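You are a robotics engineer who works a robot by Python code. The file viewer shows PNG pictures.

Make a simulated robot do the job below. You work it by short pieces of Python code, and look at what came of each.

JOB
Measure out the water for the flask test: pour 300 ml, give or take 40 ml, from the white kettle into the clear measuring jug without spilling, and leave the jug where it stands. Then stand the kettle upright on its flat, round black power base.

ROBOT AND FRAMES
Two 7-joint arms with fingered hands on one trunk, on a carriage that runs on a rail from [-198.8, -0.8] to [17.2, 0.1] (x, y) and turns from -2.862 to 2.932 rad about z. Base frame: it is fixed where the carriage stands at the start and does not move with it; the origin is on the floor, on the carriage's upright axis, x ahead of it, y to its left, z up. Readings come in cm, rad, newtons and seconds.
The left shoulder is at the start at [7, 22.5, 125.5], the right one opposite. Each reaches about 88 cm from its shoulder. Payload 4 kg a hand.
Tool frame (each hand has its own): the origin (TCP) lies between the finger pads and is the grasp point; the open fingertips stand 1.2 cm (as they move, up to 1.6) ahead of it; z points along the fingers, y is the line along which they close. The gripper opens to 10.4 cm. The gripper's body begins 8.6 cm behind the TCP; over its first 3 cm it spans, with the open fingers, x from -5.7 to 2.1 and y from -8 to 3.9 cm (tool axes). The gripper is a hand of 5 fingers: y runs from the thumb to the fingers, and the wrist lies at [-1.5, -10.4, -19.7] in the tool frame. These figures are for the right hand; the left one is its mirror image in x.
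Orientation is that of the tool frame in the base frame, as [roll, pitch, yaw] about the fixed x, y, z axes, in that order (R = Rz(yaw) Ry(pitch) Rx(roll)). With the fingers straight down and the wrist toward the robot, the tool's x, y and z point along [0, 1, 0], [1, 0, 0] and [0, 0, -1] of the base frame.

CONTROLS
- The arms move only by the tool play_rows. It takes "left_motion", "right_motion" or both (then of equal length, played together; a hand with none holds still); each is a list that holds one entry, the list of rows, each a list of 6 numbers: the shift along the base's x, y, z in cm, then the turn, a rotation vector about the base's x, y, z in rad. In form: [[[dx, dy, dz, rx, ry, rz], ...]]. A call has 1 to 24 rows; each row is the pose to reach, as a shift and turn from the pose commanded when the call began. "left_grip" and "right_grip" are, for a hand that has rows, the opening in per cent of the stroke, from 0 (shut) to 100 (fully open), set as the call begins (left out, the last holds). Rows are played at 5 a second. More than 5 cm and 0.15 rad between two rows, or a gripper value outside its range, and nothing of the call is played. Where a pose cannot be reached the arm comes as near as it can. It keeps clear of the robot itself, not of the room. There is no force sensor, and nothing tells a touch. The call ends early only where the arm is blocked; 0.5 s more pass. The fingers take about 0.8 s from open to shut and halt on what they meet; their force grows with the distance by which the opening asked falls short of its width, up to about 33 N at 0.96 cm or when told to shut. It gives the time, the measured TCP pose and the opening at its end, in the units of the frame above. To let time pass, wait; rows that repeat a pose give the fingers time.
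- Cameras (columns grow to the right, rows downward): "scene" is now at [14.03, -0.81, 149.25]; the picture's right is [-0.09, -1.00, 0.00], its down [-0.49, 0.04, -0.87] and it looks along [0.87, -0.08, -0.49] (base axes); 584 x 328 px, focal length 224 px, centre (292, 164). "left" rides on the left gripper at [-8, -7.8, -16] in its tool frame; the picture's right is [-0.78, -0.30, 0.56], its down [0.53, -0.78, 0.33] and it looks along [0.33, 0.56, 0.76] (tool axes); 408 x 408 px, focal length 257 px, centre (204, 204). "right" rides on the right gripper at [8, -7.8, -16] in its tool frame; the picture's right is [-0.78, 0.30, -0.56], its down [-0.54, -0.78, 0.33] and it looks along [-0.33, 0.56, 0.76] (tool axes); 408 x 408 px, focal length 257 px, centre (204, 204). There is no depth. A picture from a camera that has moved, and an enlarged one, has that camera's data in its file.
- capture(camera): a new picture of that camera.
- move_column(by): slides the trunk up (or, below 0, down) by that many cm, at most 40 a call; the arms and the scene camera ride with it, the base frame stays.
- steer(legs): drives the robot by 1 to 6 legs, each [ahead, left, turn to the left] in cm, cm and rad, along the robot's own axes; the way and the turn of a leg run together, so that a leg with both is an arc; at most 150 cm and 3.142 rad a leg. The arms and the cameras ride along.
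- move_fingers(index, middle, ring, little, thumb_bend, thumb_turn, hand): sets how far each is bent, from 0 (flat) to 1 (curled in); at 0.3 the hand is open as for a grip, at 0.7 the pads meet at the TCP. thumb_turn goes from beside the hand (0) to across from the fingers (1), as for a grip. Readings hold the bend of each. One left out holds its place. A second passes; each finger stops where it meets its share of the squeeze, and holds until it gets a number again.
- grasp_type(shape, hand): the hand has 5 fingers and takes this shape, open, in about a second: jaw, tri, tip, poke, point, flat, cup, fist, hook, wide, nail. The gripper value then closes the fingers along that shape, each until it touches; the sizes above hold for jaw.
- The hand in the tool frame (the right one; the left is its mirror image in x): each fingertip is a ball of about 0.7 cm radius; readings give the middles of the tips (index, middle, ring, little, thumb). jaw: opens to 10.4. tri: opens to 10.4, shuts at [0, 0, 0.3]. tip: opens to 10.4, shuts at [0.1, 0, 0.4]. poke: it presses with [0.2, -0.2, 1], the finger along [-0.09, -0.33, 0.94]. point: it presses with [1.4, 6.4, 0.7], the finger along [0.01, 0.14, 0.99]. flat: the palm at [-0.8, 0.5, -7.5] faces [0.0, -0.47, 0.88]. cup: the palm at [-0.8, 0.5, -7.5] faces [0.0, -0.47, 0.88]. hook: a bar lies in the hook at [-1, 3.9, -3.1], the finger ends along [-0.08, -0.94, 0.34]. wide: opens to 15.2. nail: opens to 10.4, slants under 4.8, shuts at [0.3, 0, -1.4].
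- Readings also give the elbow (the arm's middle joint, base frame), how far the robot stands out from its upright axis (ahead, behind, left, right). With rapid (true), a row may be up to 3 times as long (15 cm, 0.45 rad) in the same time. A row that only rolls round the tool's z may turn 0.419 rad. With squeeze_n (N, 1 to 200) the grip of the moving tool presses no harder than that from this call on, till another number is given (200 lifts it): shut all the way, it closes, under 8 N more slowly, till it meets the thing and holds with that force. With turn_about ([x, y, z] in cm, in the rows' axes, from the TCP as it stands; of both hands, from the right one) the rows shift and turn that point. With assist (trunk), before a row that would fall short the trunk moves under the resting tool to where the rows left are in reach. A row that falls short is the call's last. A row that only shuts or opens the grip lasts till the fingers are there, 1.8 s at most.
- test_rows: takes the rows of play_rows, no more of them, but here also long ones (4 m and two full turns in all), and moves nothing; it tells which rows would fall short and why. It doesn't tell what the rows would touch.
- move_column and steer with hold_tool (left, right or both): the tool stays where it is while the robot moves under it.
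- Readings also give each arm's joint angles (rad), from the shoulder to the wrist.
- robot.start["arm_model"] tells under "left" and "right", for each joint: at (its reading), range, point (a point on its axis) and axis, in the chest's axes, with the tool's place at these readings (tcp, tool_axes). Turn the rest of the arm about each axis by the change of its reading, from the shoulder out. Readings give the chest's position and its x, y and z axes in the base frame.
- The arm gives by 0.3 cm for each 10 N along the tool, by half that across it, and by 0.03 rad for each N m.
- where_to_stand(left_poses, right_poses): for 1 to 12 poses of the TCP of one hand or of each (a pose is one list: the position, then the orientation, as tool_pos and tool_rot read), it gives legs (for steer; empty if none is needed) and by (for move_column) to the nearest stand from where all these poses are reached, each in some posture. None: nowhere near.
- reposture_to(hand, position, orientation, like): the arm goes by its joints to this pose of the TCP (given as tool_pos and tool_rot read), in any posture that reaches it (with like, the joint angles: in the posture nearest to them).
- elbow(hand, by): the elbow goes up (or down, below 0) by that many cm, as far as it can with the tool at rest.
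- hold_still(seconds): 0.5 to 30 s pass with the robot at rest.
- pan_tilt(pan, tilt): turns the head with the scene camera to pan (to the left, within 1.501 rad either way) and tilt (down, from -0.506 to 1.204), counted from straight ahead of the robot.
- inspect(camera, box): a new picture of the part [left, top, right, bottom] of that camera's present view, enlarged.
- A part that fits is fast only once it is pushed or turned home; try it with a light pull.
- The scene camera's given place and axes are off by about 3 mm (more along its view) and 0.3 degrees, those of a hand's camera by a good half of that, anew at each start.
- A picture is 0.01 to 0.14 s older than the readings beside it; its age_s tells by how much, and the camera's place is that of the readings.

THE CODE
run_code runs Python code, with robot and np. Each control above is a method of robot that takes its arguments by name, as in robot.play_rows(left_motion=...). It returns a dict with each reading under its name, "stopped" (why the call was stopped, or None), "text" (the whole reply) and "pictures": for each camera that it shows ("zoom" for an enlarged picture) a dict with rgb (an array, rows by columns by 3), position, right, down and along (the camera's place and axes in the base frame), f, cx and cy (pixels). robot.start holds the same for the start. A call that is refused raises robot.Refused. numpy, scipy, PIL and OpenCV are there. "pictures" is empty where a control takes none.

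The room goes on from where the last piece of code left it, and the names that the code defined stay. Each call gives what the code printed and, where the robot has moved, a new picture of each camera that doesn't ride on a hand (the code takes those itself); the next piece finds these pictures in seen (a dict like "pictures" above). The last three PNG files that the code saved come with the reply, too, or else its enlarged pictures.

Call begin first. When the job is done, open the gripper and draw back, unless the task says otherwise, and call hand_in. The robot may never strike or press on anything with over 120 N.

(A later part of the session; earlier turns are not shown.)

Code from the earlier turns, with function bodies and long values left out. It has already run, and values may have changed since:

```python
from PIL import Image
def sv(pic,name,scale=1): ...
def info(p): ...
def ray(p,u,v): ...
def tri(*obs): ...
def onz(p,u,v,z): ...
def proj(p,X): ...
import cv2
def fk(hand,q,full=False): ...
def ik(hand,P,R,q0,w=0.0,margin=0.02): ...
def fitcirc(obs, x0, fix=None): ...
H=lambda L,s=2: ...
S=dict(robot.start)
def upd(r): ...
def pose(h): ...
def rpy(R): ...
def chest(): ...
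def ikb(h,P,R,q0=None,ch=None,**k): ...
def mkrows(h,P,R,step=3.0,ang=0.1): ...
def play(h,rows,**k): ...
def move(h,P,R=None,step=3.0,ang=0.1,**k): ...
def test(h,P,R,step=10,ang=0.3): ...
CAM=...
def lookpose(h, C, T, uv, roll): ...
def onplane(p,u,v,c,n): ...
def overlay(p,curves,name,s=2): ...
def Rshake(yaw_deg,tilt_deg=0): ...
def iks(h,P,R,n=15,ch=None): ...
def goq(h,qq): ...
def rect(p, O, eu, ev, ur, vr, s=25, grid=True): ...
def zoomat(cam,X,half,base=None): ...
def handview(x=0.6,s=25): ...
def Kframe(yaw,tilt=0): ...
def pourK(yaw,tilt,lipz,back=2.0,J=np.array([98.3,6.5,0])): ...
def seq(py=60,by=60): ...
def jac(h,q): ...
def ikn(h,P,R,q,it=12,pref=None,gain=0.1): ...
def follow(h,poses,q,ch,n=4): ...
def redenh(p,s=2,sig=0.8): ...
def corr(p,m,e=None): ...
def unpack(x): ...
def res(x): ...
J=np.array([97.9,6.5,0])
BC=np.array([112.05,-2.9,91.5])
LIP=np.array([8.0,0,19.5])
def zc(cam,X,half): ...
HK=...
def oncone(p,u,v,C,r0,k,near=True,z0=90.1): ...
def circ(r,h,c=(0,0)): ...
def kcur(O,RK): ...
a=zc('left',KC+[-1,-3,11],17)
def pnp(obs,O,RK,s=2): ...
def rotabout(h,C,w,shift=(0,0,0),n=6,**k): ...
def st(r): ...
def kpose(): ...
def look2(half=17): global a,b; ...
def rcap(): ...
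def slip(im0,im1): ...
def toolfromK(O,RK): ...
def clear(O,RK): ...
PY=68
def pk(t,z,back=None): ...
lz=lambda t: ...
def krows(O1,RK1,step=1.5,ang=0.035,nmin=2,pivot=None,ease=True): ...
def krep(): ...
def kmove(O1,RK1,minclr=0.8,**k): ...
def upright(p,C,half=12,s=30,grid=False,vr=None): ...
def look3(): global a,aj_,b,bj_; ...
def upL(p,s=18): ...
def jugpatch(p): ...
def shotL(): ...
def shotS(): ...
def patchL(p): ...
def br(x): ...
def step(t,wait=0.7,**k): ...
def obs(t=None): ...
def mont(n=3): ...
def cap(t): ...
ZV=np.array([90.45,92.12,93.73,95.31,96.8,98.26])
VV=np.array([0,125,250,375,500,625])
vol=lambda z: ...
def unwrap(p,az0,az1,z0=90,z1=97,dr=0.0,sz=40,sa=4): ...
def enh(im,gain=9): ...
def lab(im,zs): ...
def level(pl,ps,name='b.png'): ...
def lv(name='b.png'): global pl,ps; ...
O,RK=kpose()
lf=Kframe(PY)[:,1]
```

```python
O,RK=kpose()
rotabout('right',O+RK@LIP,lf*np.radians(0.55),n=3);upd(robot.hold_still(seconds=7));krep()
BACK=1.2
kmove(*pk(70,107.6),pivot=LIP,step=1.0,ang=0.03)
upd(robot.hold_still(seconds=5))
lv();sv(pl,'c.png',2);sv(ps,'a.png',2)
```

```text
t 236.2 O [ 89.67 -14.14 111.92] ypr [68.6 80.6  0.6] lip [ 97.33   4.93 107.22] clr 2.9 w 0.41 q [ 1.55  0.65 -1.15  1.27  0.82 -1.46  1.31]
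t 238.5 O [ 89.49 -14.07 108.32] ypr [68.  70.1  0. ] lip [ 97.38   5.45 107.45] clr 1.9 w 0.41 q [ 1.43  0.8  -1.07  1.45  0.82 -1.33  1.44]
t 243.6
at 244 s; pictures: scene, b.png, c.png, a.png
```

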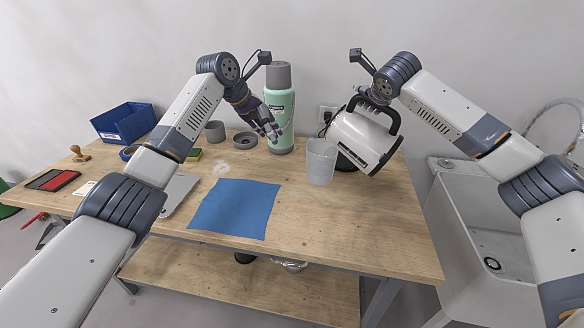

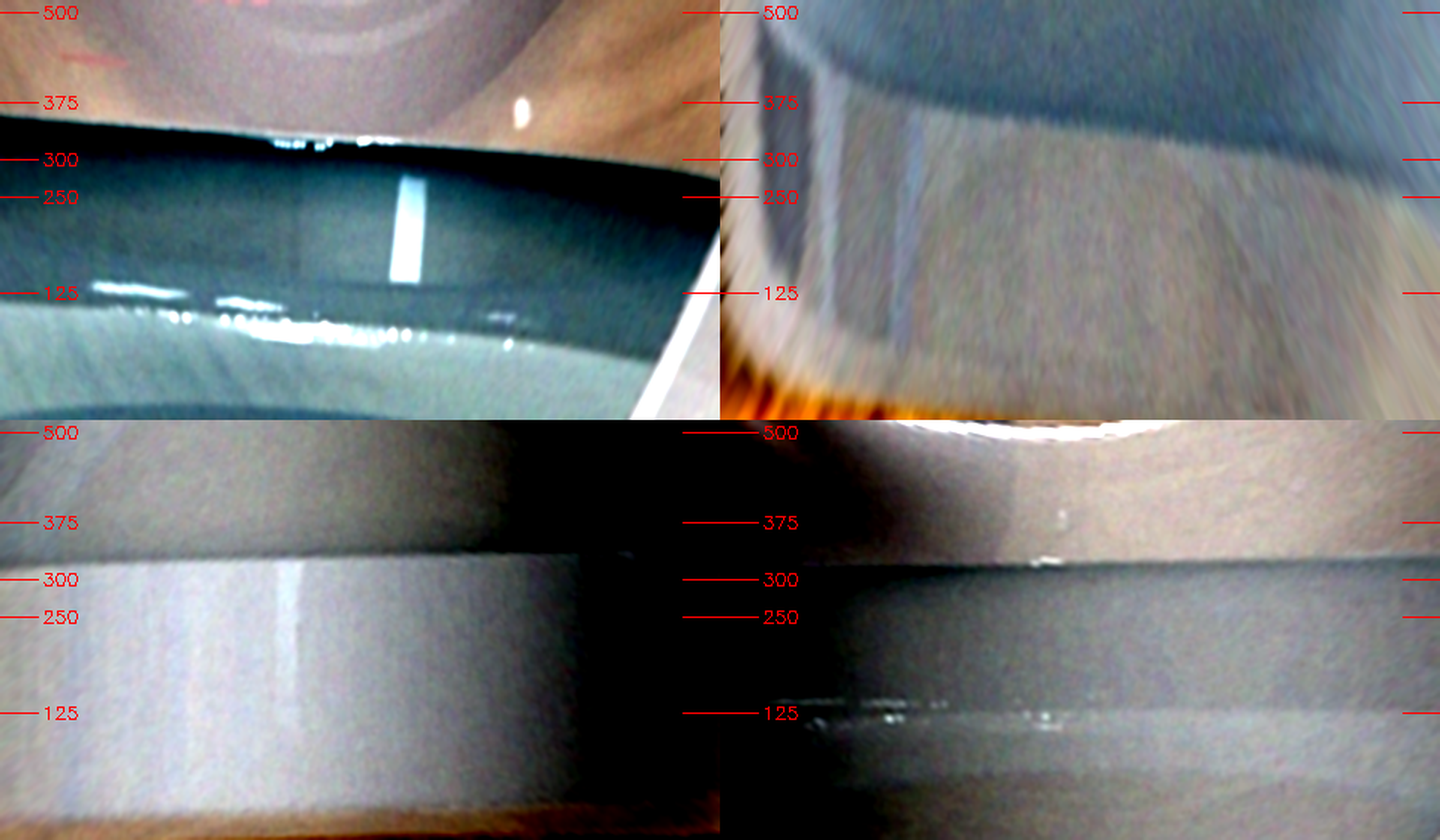

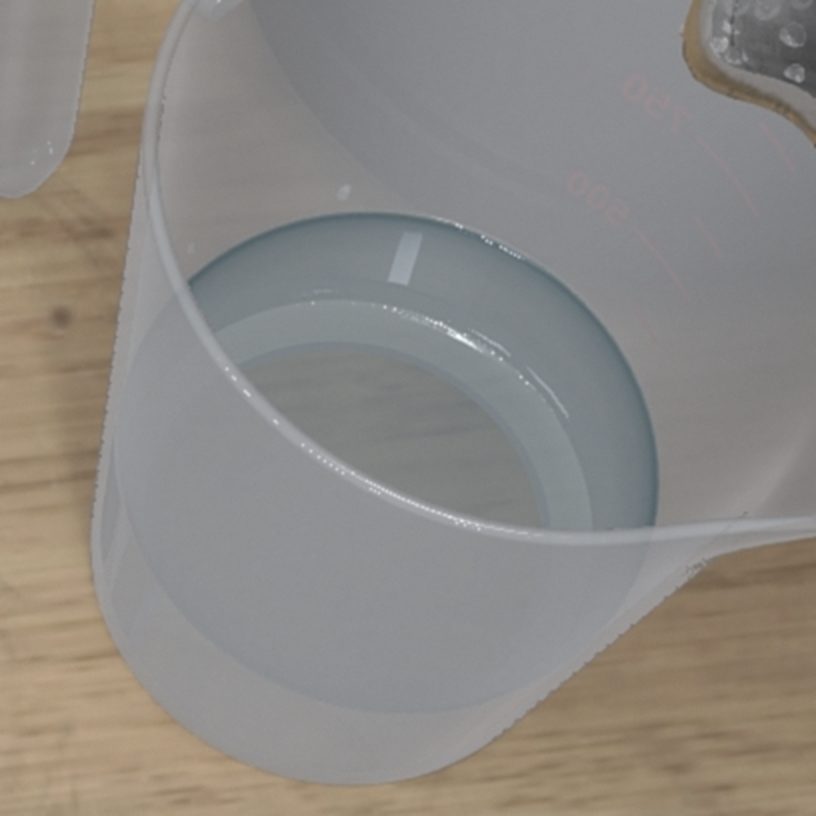

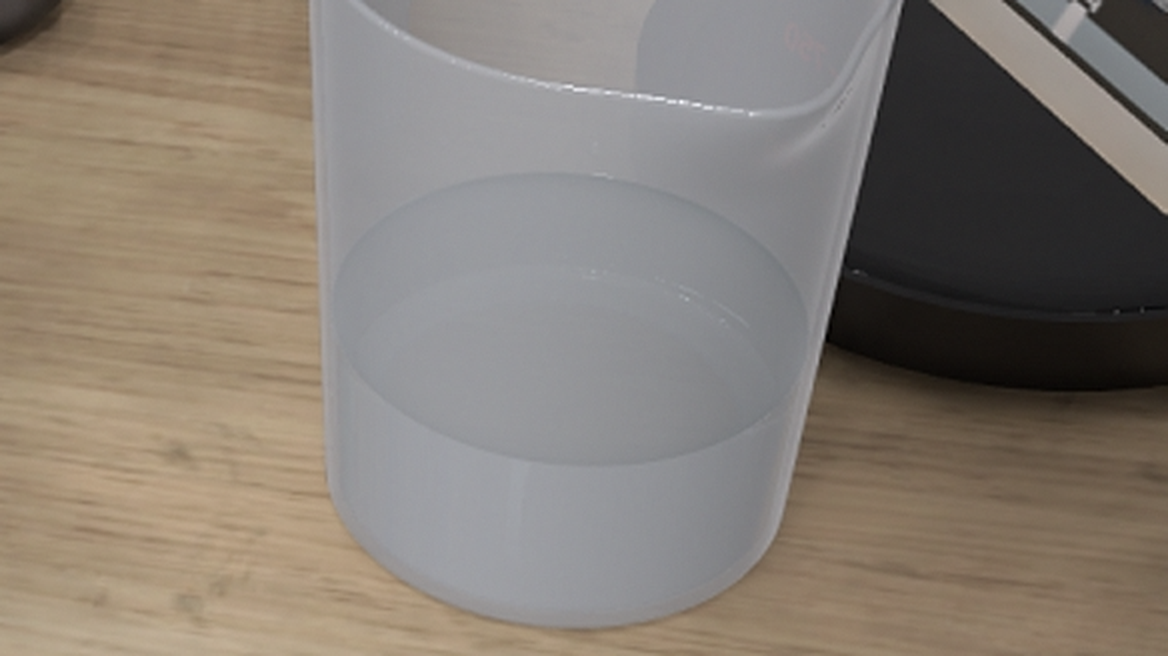

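```python
for t in (55,42,30):
    kmove(*pk(t,lz(t)+0.7),pivot=LIP,step=1.2,ang=0.04)
upd(robot.hold_still(seconds=1))
kmove(*pk(15,118.5,6),pivot=LIP,step=1.2,ang=0.04)
kmove([94,-13,99],Kframe(PY,2),step=1.2,ang=0.04)
O,RK=kpose();b=zc('scene',O+[0,0,9],17);overlay(b,kcur(O,RK),'b.png')
print(S['right_fingertips'],S['right_elbow'],S['chest position'])
```

```text
t 246.0 O [ 89.72 -13.56 104.85] ypr [68.  54.9  0.1] lip [ 97.45   5.48 109.51] clr 1.9 w 0.4 q [ 1.26  0.98 -0.97  1.63  0.81 -1.08  1.61]
t 248.1 O [ 90.36 -12.4  102.87] ypr [67.9 42.   0.1] lip [ 97.52   5.19 112.01] clr 2.0 w 0.4 q [ 1.09  1.1  -0.89  1.71  0.78 -0.82  1.78]
t 250.2 O [ 91.18  -9.98 103.53] ypr [68.2 29.8  0. ] lip [ 97.36   5.46 116.48] clr 1.7 w 0.4 q [ 0.96  1.16 -0.82  1.75  0.67 -0.62  1.99]
t 253.5 O [ 90.84 -10.89 101.74] ypr [67.9 14.9  0. ] lip [ 95.63   0.93 118.52] clr 3.5 w 0.4 q [ 0.48  1.23 -0.46  1.8   0.29 -0.3   2.44]
t 255.7 O [ 94.22 -13.03  98.91] ypr [68.1  2.1 -0.2] lip [ 97.41  -4.92 118.1 ] clr 6.0 w 0.38 q [ 0.22  1.02 -0.16  1.58  0.18  0.03  2.46]
[[0.68, -0.04, -4.51], [-1.01, -0.29, -5.02], [-2.69, -0.62, -5.36], [-4.42, -0.05, -5.77], [5.13, 4.84, -4.24]] [45.7, -43.73, 108.83] [15.93, -0.07, 126.01]
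at 256 s; pictures: scene, b.png
```

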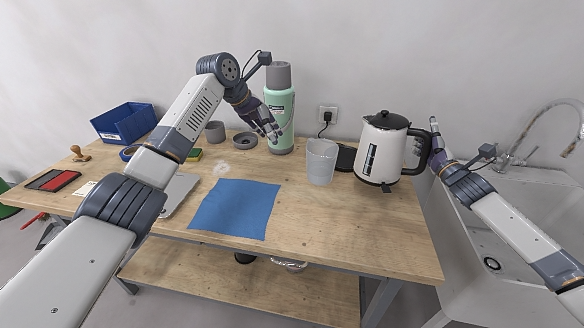

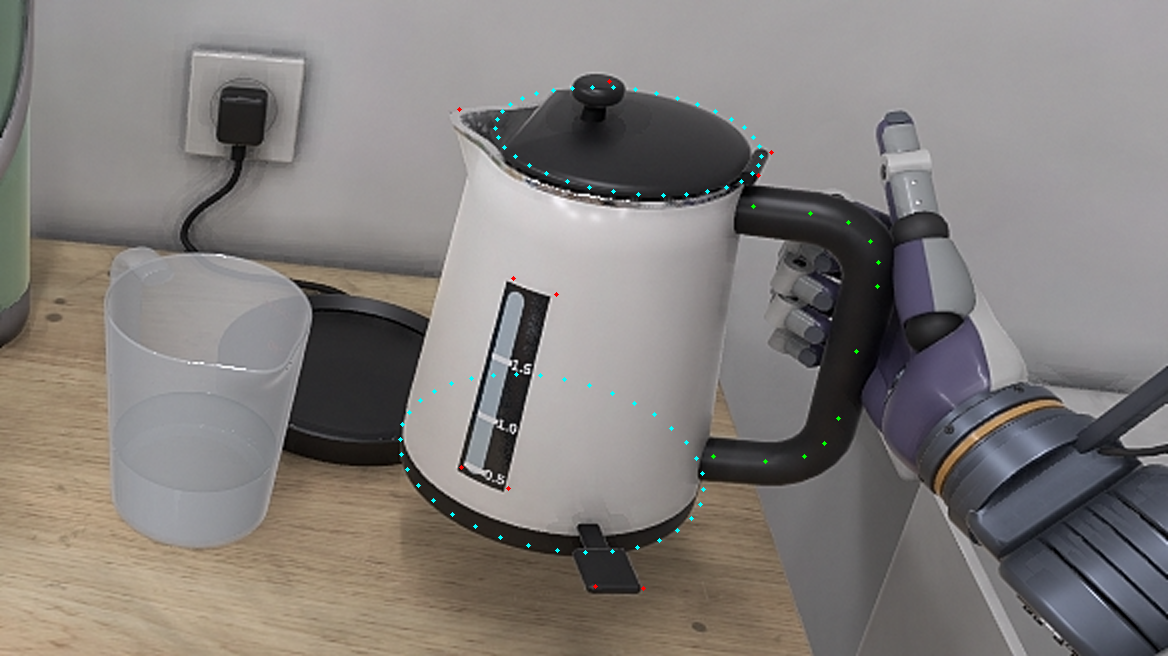

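```python
O,RK=pnp([(b,dict(gTL=(506,281),gTR=(551,297),gBL=(457,472),gBR=(504,492),knob=(598,87),sw1=(588,590),sw2=(640,589),hL=(749,177),hR=(764,153),lip=(452,115)))],*kpose())
r=upd(robot.move_column(by=-8,hold_tool='both'));krep();print(S['chest position'],S['right_elbow'],S['left_elbow'],S['left_tool_pos'])
BY=61
kmove([104,-13,97.5],Kframe(63,0),step=1.2)
kmove([BC[0],BC[1]-0.3,96.0],Kframe(BY,0),step=1.2)
def bcur(): return [(circ(8.98,92.1,BC[:2]),(255,0,255)),(circ(7.95,91.5,BC[:2]),(255,255,0))]
def look4(half=15):
    global a,b
    O,RK=kpose();C=O+RK@np.array([-2,0,8])
    a=zc('left',C,half);overlay(a,kcur(O,RK)+bcur(),'a.png')
    b=zc('scene',C,half);overlay(b,kcur(O,RK)+bcur(),'b.png')
look4();print(S['right_elbow'])
```

```text
O [ 94.09 -13.    98.66] yaw,pitch,roll [67.5  3.   0. ] maxres 0.13 lowest 98.24
t 258.3 O [ 94.2  -13.02  99.05] ypr [68.1  2.  -0.3] lip [ 97.33  -4.93 118.26] clr 5.9 w 0.38 q [ 0.25  1.06 -0.17  1.61  0.63  0.    2.05]
[15.92, 0.06, 124.01] [46.0, -44.4, 108.2] [46.98, 33.71, 120.65] [81.43, 18.61, 116.68]
t 261.4 O [104.05 -13.03  97.35] ypr [63.2  0.1  0.1] lip [107.72  -5.87 116.83] clr 6.9 w 0.38 q [ 0.65  0.94 -0.51  1.2   0.61  0.11  2.05]
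t 264.9 O [112.04  -3.34  96.1 ] ypr [60.9  0.2 -0.2] lip [115.9    3.74 115.57] clr 3.7 w 0.38 q [ 0.98  0.6  -0.66  0.75  0.52  0.17  1.96]
[59.5, -26.89, 109.35]
at 265 s; pictures: scene, a.png, b.png
```

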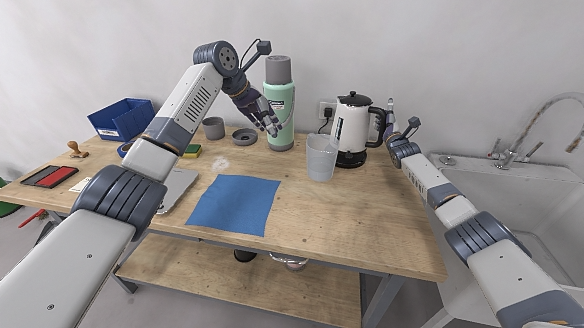

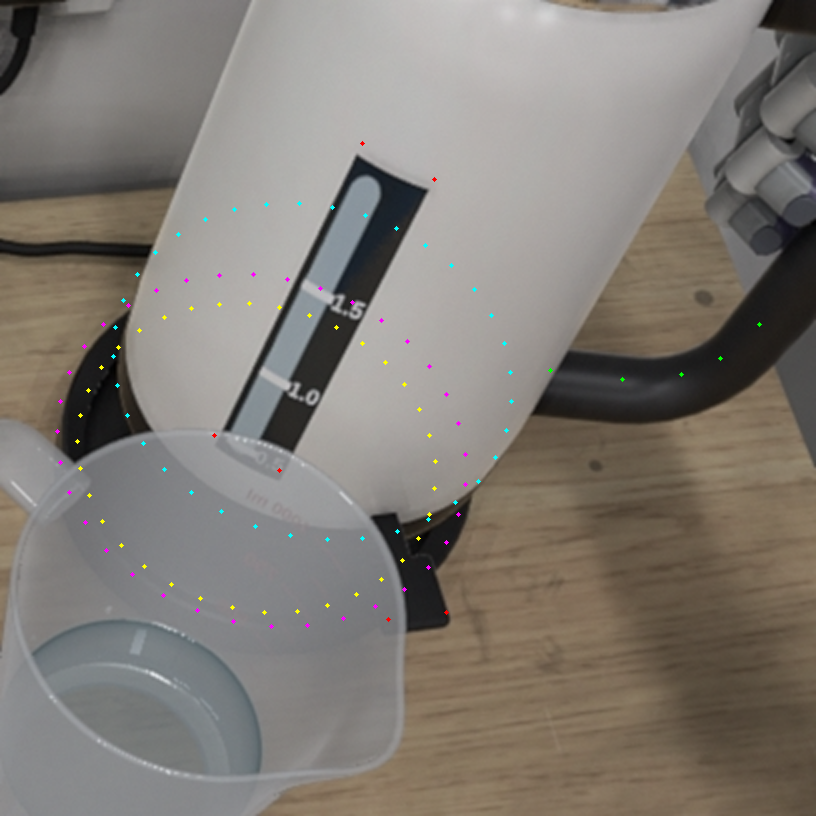

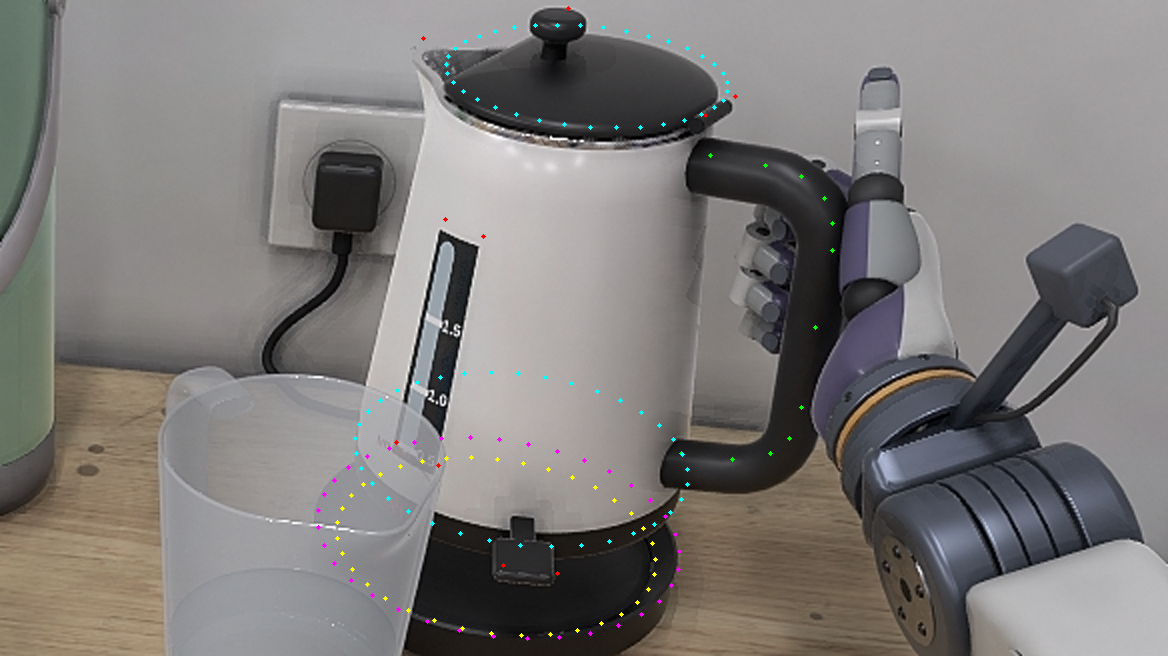

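```python
print('base L',fitcirc([(a,H([(128,311),(85,355),(61,425),(66,465)]))],[112,-2.9,92.1,8.98],fix=92.1))
O,RK=pnp([(a,dict(gTL=(357,154),gTR=(429,190),gBL=(217,443),gBR=(279,480),sw2=(449,620))),(b,dict(gTL=(439,230),gTR=(478,246),knob=(558,22),sw1=(494,577),sw2=(555,583),hL=(698,125),hR=(728,106),lip=(414,48)))],*kpose())
P,R=pose('right');TK=(R.T@(O-P),R.T@RK)
kmove([BC[0],BC[1],93.3],Kframe(BY,0),step=0.8,ang=0.02)
look4(13)
```

```text
base L (array([112.05,  -2.79,  92.1 ,   8.65]), np.float64(0.04))
O [111.78  -3.41  95.75] yaw,pitch,roll [60.6  1.  -0.3] maxres 0.34 lowest 95.61
t 266.4 O [112.05  -2.78  93.28] ypr [60.9 -0.   0.1] lip [115.95   4.19 112.78] clr 3.8 w 0.38 q [ 1.    0.56 -0.72  0.61  0.52  0.29  2.01]
at 266 s; pictures: scene, a.png, b.png
```

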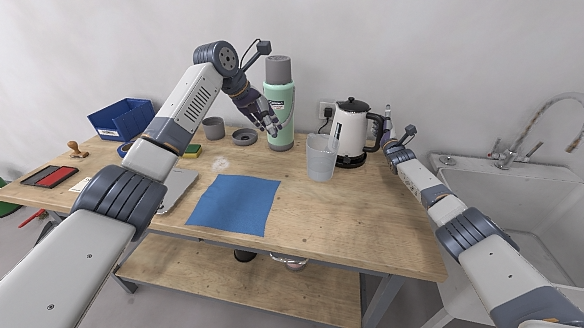

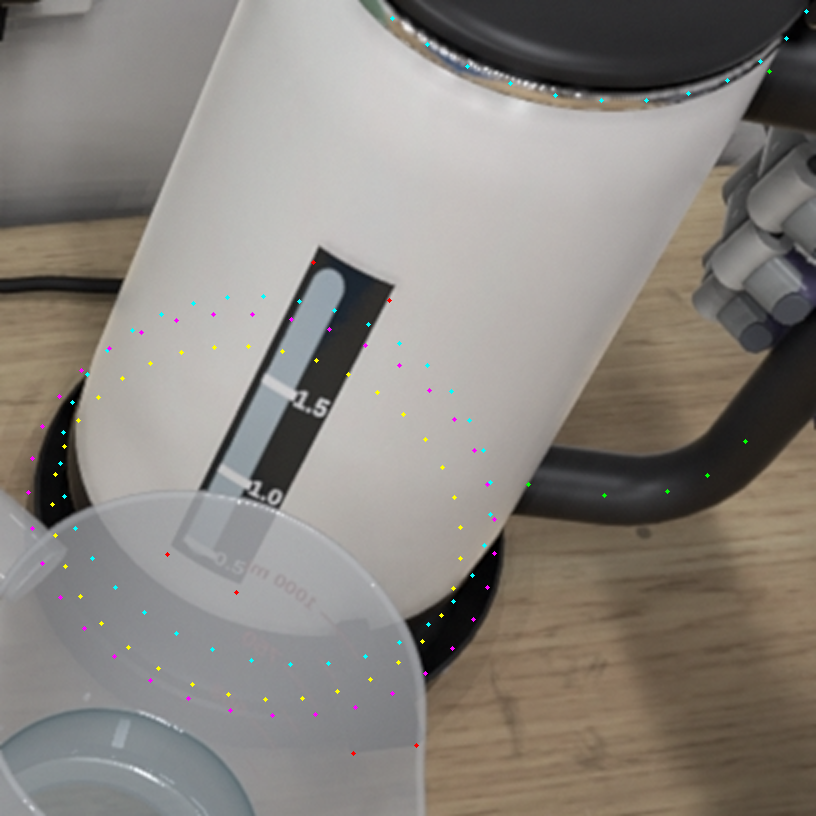

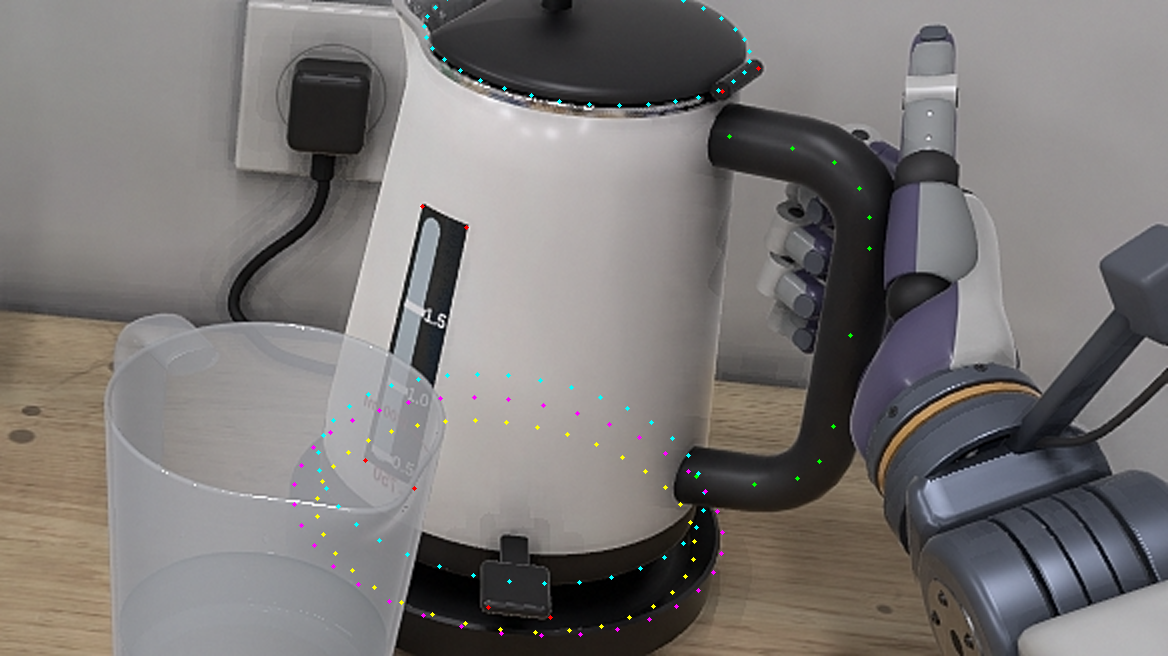

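```python
O,RK=pnp([(a,dict(gTL=(319,246),gTR=(396,286),gBL=(171,540),gBR=(239,583))),(b,dict(gTL=(424,205),gTR=(467,227),gBL=(366,458),sw1=(482,607),sw2=(551,616),hL=(720,90),hR=(758,66)))],*kpose())
P,R=pose('right');TK=(R.T@(O-P),R.T@RK)
kmove([BC[0]+0.05,BC[1],92.4],Kframe(BY,0),step=0.4,ang=0.02)
for i in range(4):
    P0,R0=pose('right');play('right',[[0,0,-0.15,0,0,0],[0,0,-0.3,0,0,0]]);krep();print('   ',S['right_tool_pos'],S['right_fingertips'][3])
look4(13)
```

```text
O [112.25  -3.12  93.34] yaw,pitch,roll [59.1  0.3 -0.4] maxres 0.21 lowest 93.27
t 267.6 O [112.13  -2.91  92.37] ypr [61.1 -0.3  0.1] lip [115.97   4.01 111.9 ] clr 4.0 w 0.38 q [ 1.05  0.54 -0.83  0.5   0.49  0.38  2.13]
t 268.5 O [112.13  -2.9   92.16] ypr [61.1 -0.3  0.1] lip [115.97   4.02 111.69] clr 4.0 w 0.38 q [ 1.05  0.54 -0.83  0.5   0.49  0.38  2.13]
    [110.62, -8.57, 107.99] [-4.42, -0.05, -5.77]
t 269.4 O [112.06  -2.83  91.99] ypr [61.1 -0.5 -0.1] lip [115.82   4.06 111.56] clr 3.9 w 0.38 q [ 1.04  0.53 -0.83  0.49  0.49  0.39  2.13]
    [110.47, -8.52, 107.81] [-4.42, -0.05, -5.77]
t 270.2 O [111.98  -2.7   91.77] ypr [61.2 -0.5 -0.1] lip [115.72   4.16 111.34] clr 3.8 w 0.38 q [ 1.05  0.53 -0.83  0.47  0.49  0.4   2.13]
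    [110.4, -8.42, 107.58] [-4.42, -0.05, -5.77]
t 271.0 O [112.05  -2.9   91.69] ypr [61.2 -0.3 -0.2] lip [115.81   4.06 111.23] clr 3.9 w 0.38 q [ 1.06  0.52 -0.84  0.45  0.48  0.42  2.14]
    [110.48, -8.54, 107.53] [-4.42, -0.05, -5.77]
at 271 s; pictures: scene, a.png, b.png
```

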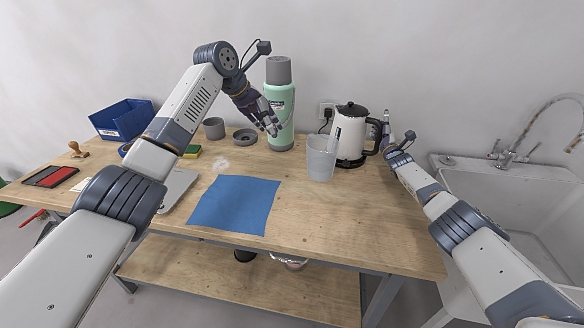

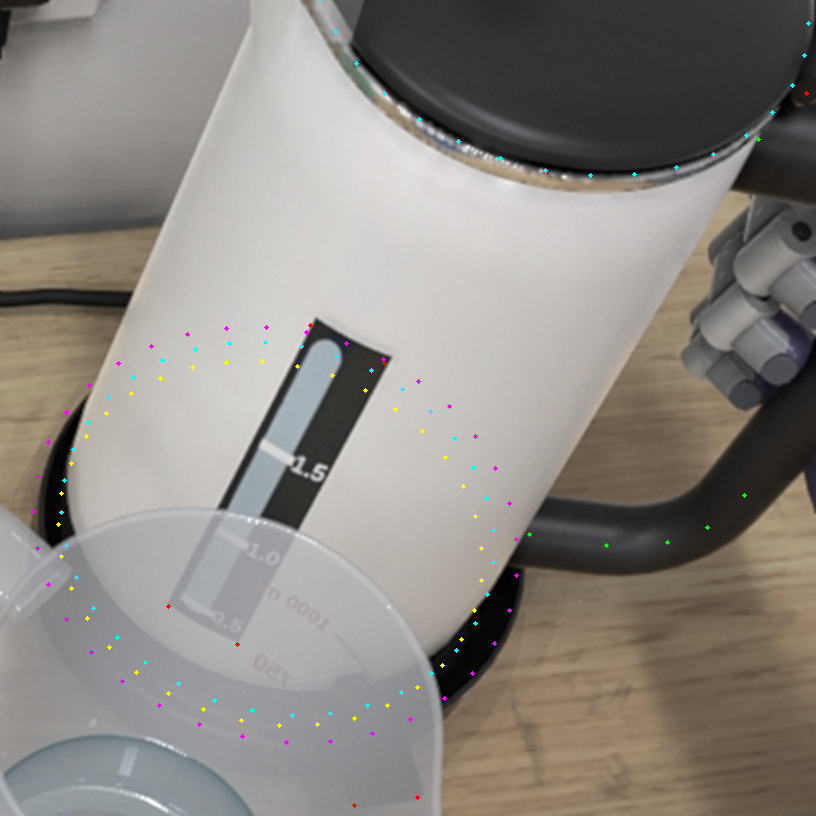

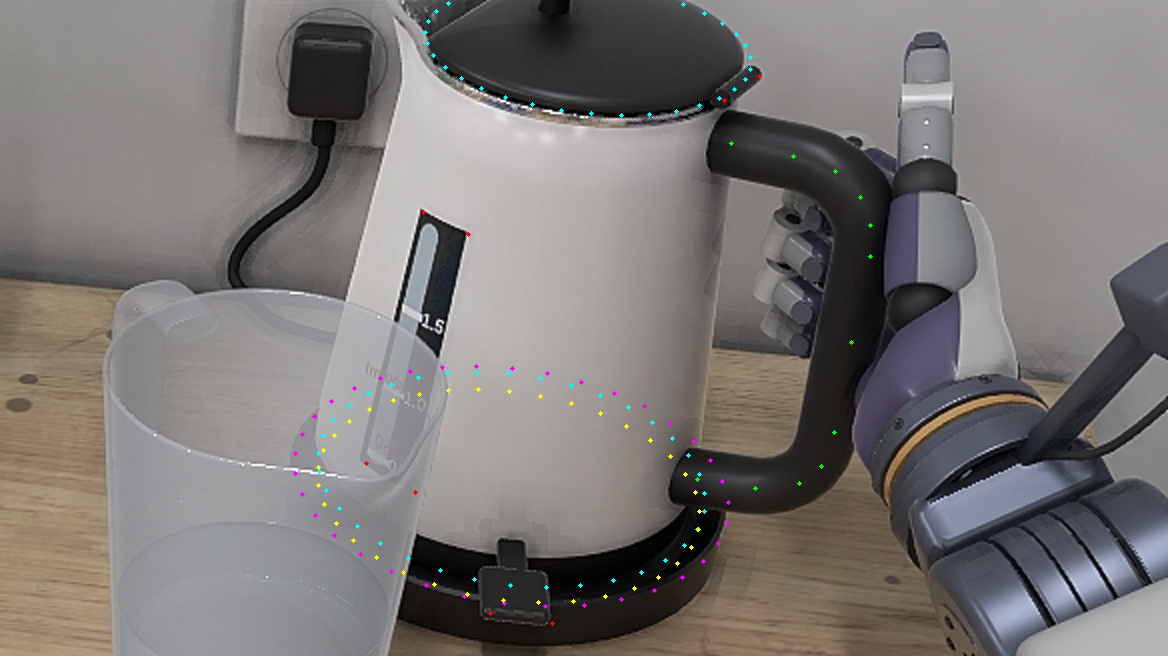

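```python
lf=Kframe(BY)[:,1];fw=Kframe(BY)[:,0]
for i in range(3):
    P,R=pose('right');rotabout('right',P+R@np.array([0,0,-6]),lf*np.radians(0.6),(0,0,-0.2),n=3);krep();print('   ',S['right_tool_pos'],S['right_fingertips'][3])
look4(13)
```

```text
t 271.9 O [111.87  -2.83  91.74] ypr [61.3  0.4 -0.4] lip [115.68   4.37 111.18] clr 3.7 w 0.38 q [ 1.06  0.52 -0.85  0.46  0.48  0.4   2.14]
    [110.36, -8.28, 107.65] [-4.42, -0.05, -5.77]
t 272.8 O [111.8   -2.91  91.66] ypr [61.4  0.9 -0.4] lip [115.67   4.44 111.03] clr 3.7 w 0.38 q [ 1.06  0.53 -0.86  0.46  0.48  0.39  2.14]
    [110.36, -8.25, 107.61] [-4.42, -0.05, -5.77]
t 273.9 O [111.78  -3.12  91.39] ypr [61.3  1.  -0.3] lip [115.69   4.26 110.74] clr 3.8 w 0.37 q [ 1.06  0.53 -0.86  0.46  0.48  0.4   2.15]
    [110.36, -8.43, 107.35] [-4.42, -0.05, -5.77]
at 274 s; pictures: scene, a.png, b.png
```

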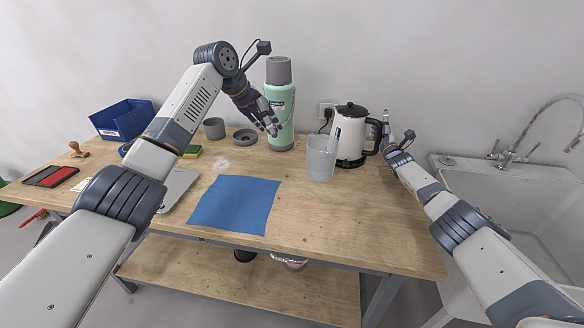

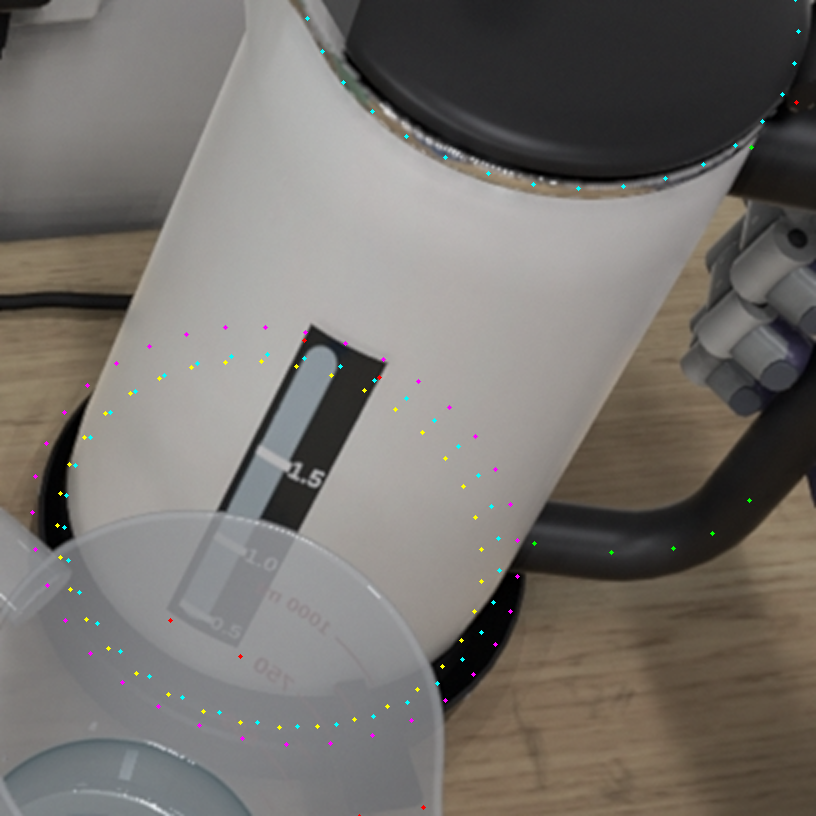

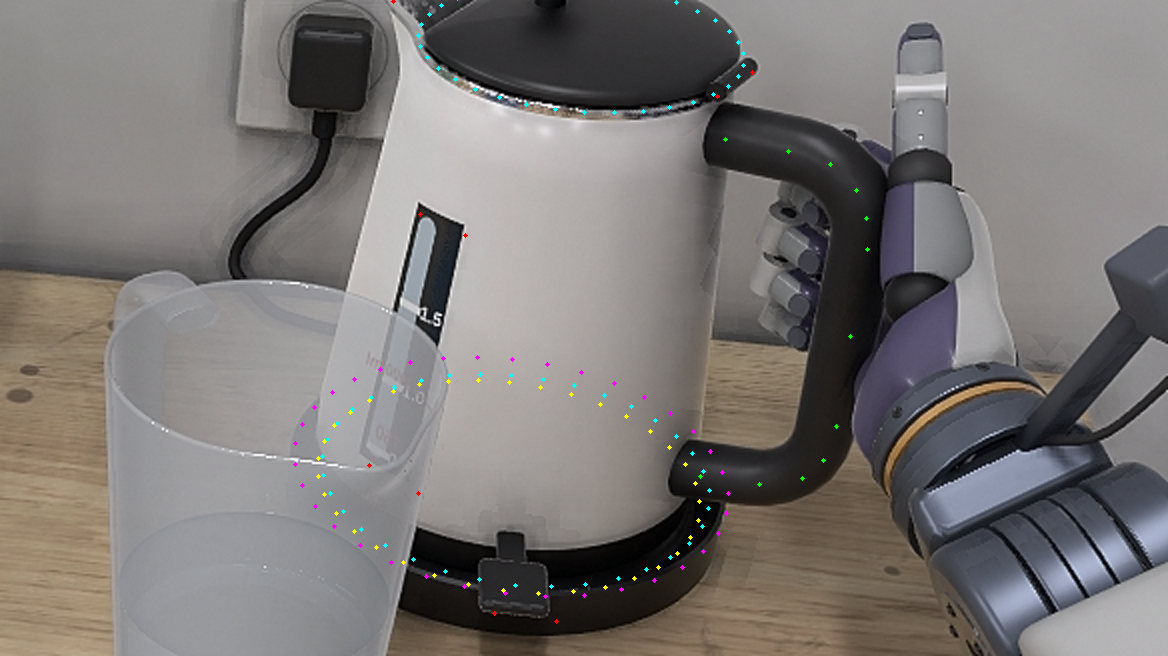

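```python
O,RK=pnp([(a,dict(gTL=(311,324),gTR=(388,363),gBL=(165,611),gBR=(234,651))),(b,dict(gTL=(418,202),gTR=(464,225),gBL=(362,457),sw1=(480,607),sw2=(549,614),hL=(716,91),hR=(751,66)))],*kpose())
KB=(O,RK)
play('right',[[0,0,-0.15,0,0,0],[0,0,-0.3,0,0,0],[0,0,-0.4,0,0,0]])
for g in (15,30,50):
    r=play('right',[[0]*6]*2,right_grip=g);st(r)
P,R=pose('right');print(np.round((HK@RK.T+O-P)@R,2)[[1,3,5,6,7]])
def look5(half=14):
    global a,b
    O,RK=KB;C=O+RK@np.array([-5,0,10])
    a=zc('left',C,half);overlay(a,kcur(O,RK)+bcur(),'a.png')
    b=zc('scene',C,half);overlay(b,kcur(O,RK)+bcur(),'b.png')
look5()
```

```text
O [111.67  -2.75  91.76] yaw,pitch,roll [60.8  0.1  0.3] maxres 0.17 lowest 91.71
t 276.0 w 0.7 [0.9, 0.9, 0.9, 0.91, 0.77, 0.11] [[0.79, 0.39, -4.5], [-1.03, 0.44, -4.45], [-2.72, 0.0, -4.85], [-4.42, -0.18, -5.74]] [110.32, -8.36, 107.1]
t 277.2 w 1.19 [0.86, 0.85, 0.85, 0.87, 0.77, 0.14] [[0.82, 0.72, -4.13], [-0.99, 0.8, -3.78], [-2.79, 0.39, -4.22], [-4.47, 0.06, -5.34]] [110.31, -8.64, 106.08]
t 277.9 w 2.0 [0.81, 0.79, 0.8, 0.82, 0.77, 0.13] [[0.82, 1.18, -3.3], [-1.05, 1.34, -2.77], [-2.66, 0.84, -3.4], [-4.3, 0.38, -4.46]] [110.32, -8.61, 106.07]
[[ 4.18 -1.39 -2.25]
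 [ 3.85 -1.33 -4.97]
 [ 1.94 -1.38 -6.12]
 [-1.5  -1.49 -6.76]
 [-5.2  -1.61 -7.58]]
at 278 s; pictures: scene, a.png, b.png
```

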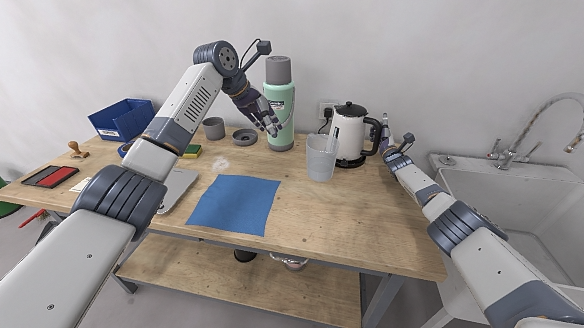

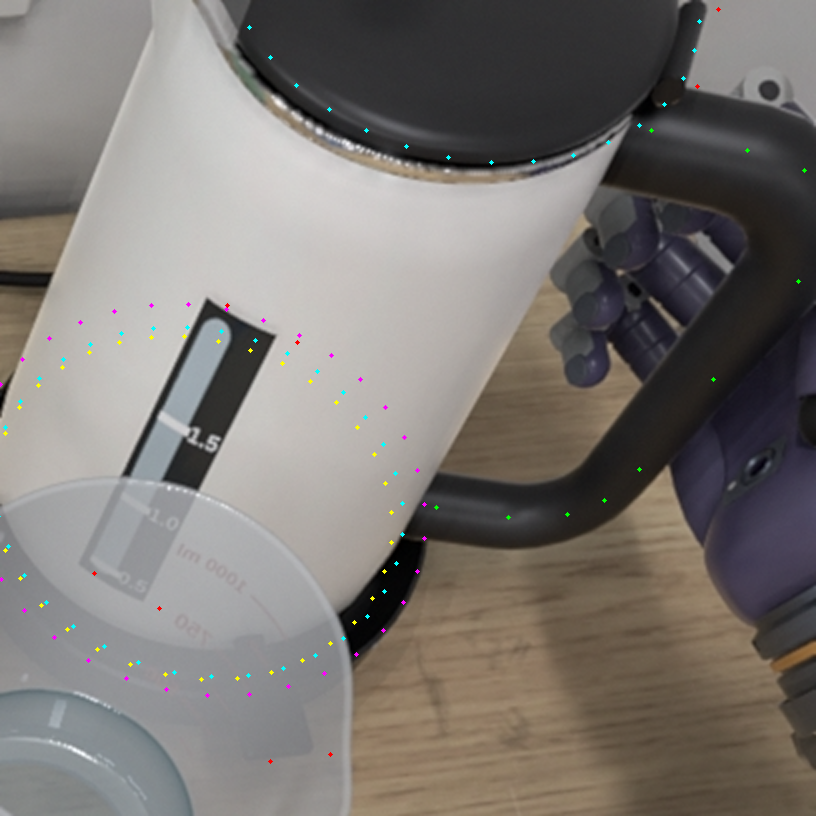

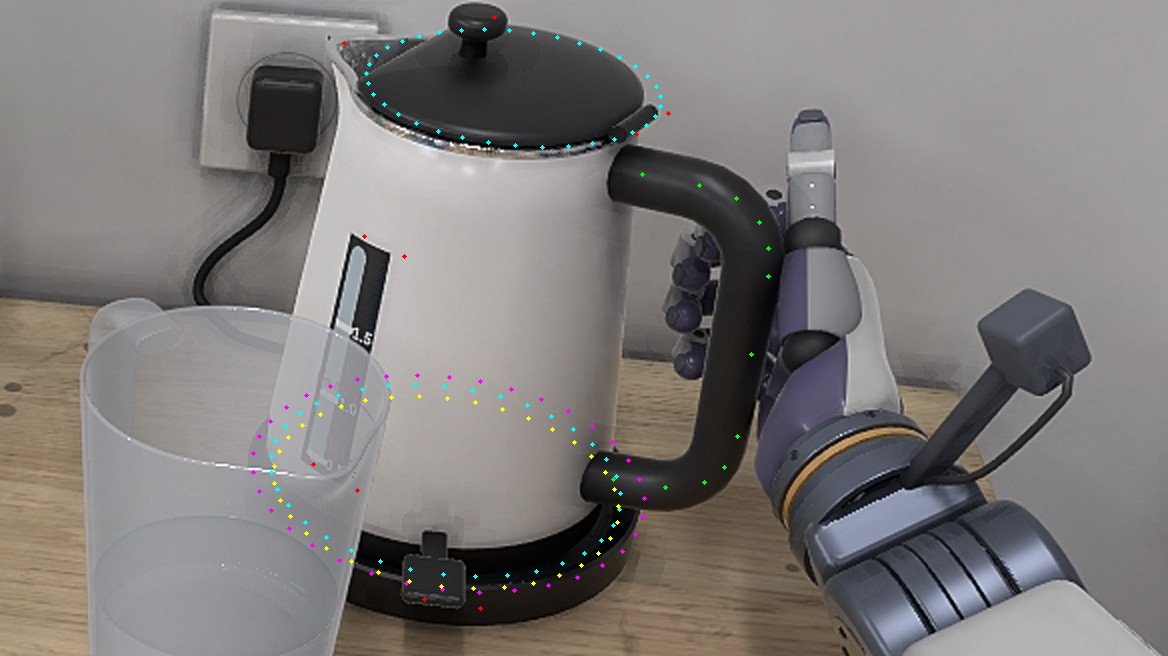

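```python
rt=-lf
play('right',[np.r_[(-fw*0.9+rt*0.2)*t,0,0,0] for t in(0.33,0.66,1)])
r=play('right',[[0]*6]*4,right_grip=100);st(r)
look5()
```

```text
t 280.5 w 3.97 [0.6, 0.53, 0.58, 0.68, 0.74, 0.13] [[0.77, 3.21, -1.72], [-0.97, 3.65, -1.01], [-2.78, 3.13, -1.6], [-4.73, 2.12, -2.99]] [110.14, -9.41, 105.95]
at 280 s; pictures: scene, a.png, b.png
```

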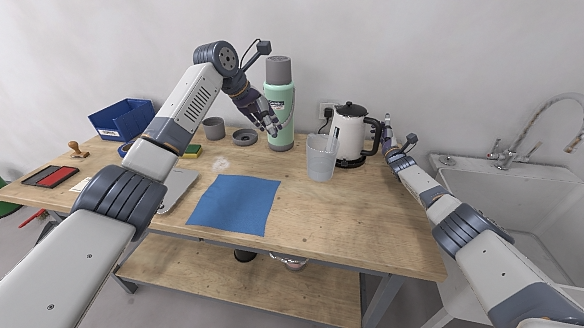

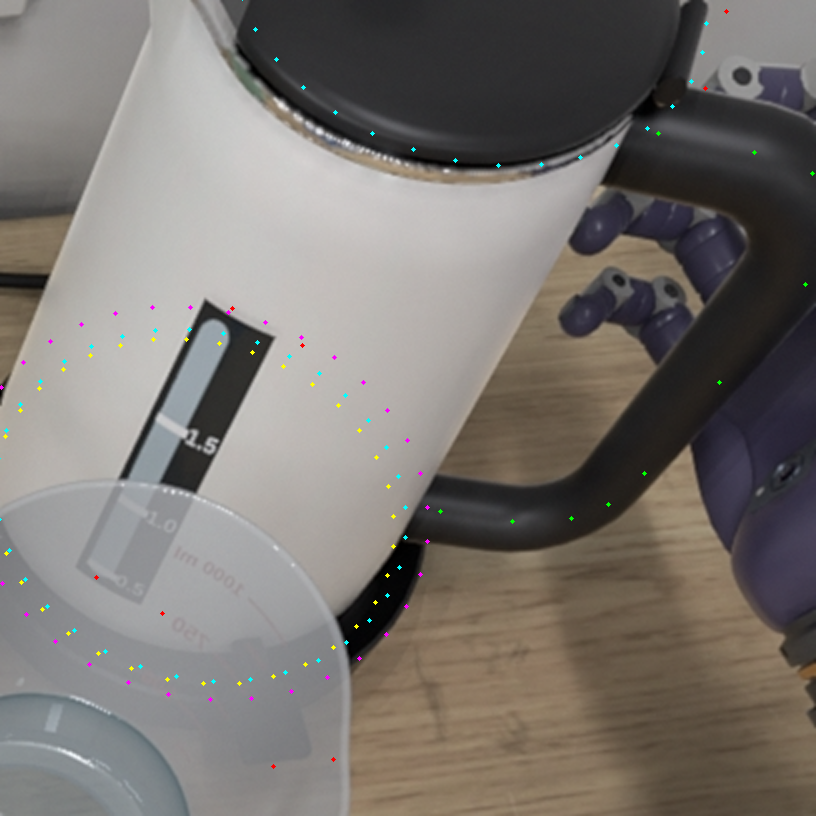

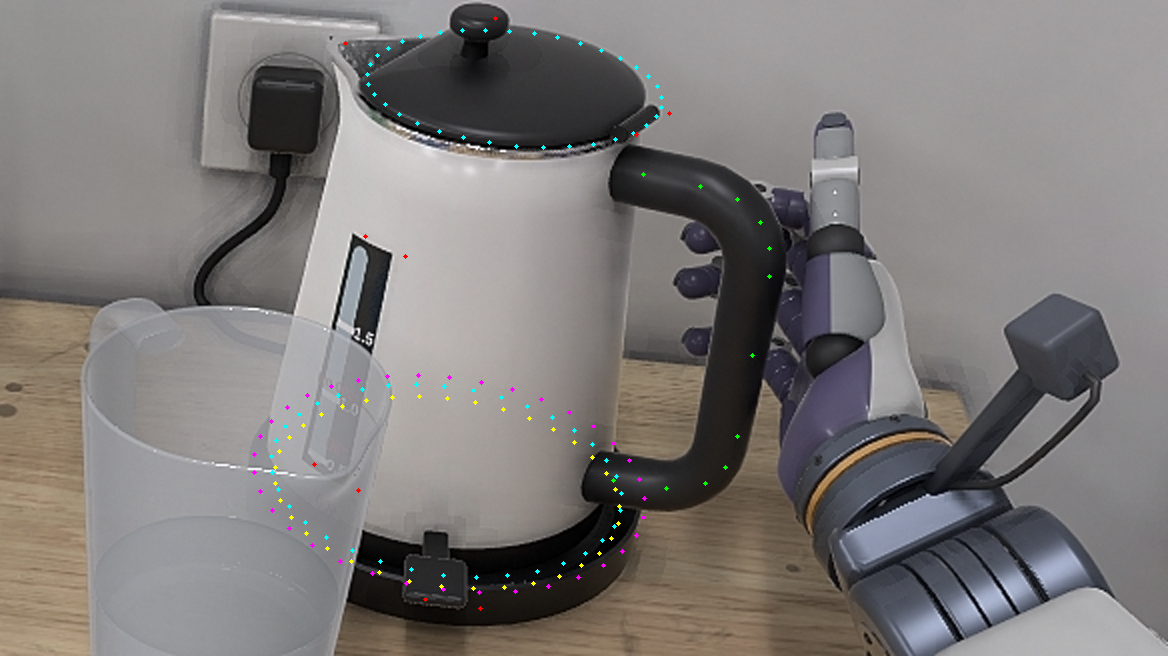

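```python
O,RK=pnp([(a,dict(gTL=(205,298),gTR=(276,337),gBL=(76,568),gBR=(140,606),hL=(670,92),hR=(696,10))),(b,dict(gTL=(352,235),gTR=(393,254),gBL=(303,460),sw1=(404,597),sw2=(466,605),hL=(620,133),hR=(654,111),knob=(479,18),lip=(331,42)))],*KB)
KB=(O,RK);P,R=pose('right');print(np.round((HK@RK.T+O-P)@R,2)[[1,3,5,6,7]])
play('right',[np.r_[-fw*d+rt*0.3,0,0,0] for d in(0.3,1,2,3.5,5,7,9,11)])
look5()
print(S['right_tool_pos'],S['right_joint angles'])
for Cp in([98,-25,112.],[96,-25,108.],[94,-25,110.]):
  for yaw in(65,75,85,95):
    R=Rshake(yaw);P=np.array(Cp)-R@CAM['right'][0];q,e,ea=ikb('right',P,R)
    A=CAM['right'][1]@R.T;d=A@(np.array([100,2,94.5])-Cp)
    print(Cp,yaw,np.round(P,1),round(e,2),np.round(204+257*d[:2]/d[2]))
```

```text
O [112.18  -2.28  91.56] yaw,pitch,roll [60.1  0.  -0. ] maxres 0.19 lowest 91.56
[[ 3.92 -1.66 -0.85]
 [ 3.58 -1.62 -3.57]
 [ 1.67 -1.67 -4.71]
 [-1.78 -1.76 -5.34]
 [-5.48 -1.87 -6.15]]
[105.02, -19.14, 105.77] [0.782, 0.838, -0.738, 0.857, 0.56, 0.36, 2.14]
[98, -25, 112.0] 65 [111.8 -13.8 104. ] 1.45 [161. 533.]
[98, -25, 112.0] 75 [109.7 -11.6 104. ] 1.73 [175. 449.]
[98, -25, 112.0] 85 [107.2  -9.7 104. ] 2.06 [189. 387.]
[98, -25, 112.0] 95 [104.4  -8.4 104. ] 2.43 [205. 338.]
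[96, -25, 108.0] 65 [109.8 -13.8 100. ] 1.08 [123. 486.]
[96, -25, 108.0] 75 [107.7 -11.6 100. ] 1.37 [144. 409.]
[96, -25, 108.0] 85 [105.2  -9.7 100. ] 1.71 [163. 352.]
[96, -25, 108.0] 95 [102.4  -8.4 100. ] 2.09 [183. 306.]
[94, -25, 110.0] 65 [107.8 -13.8 102. ] 0.0 [150. 456.]
[94, -25, 110.0] 75 [105.7 -11.6 102. ] 0.0 [167. 390.]
[94, -25, 110.0] 85 [103.2  -9.7 102. ] 0.0 [185. 338.]
[94, -25, 110.0] 95 [100.4  -8.4 102. ] 0.41 [203. 295.]
at 283 s; pictures: scene, a.png, b.png
```

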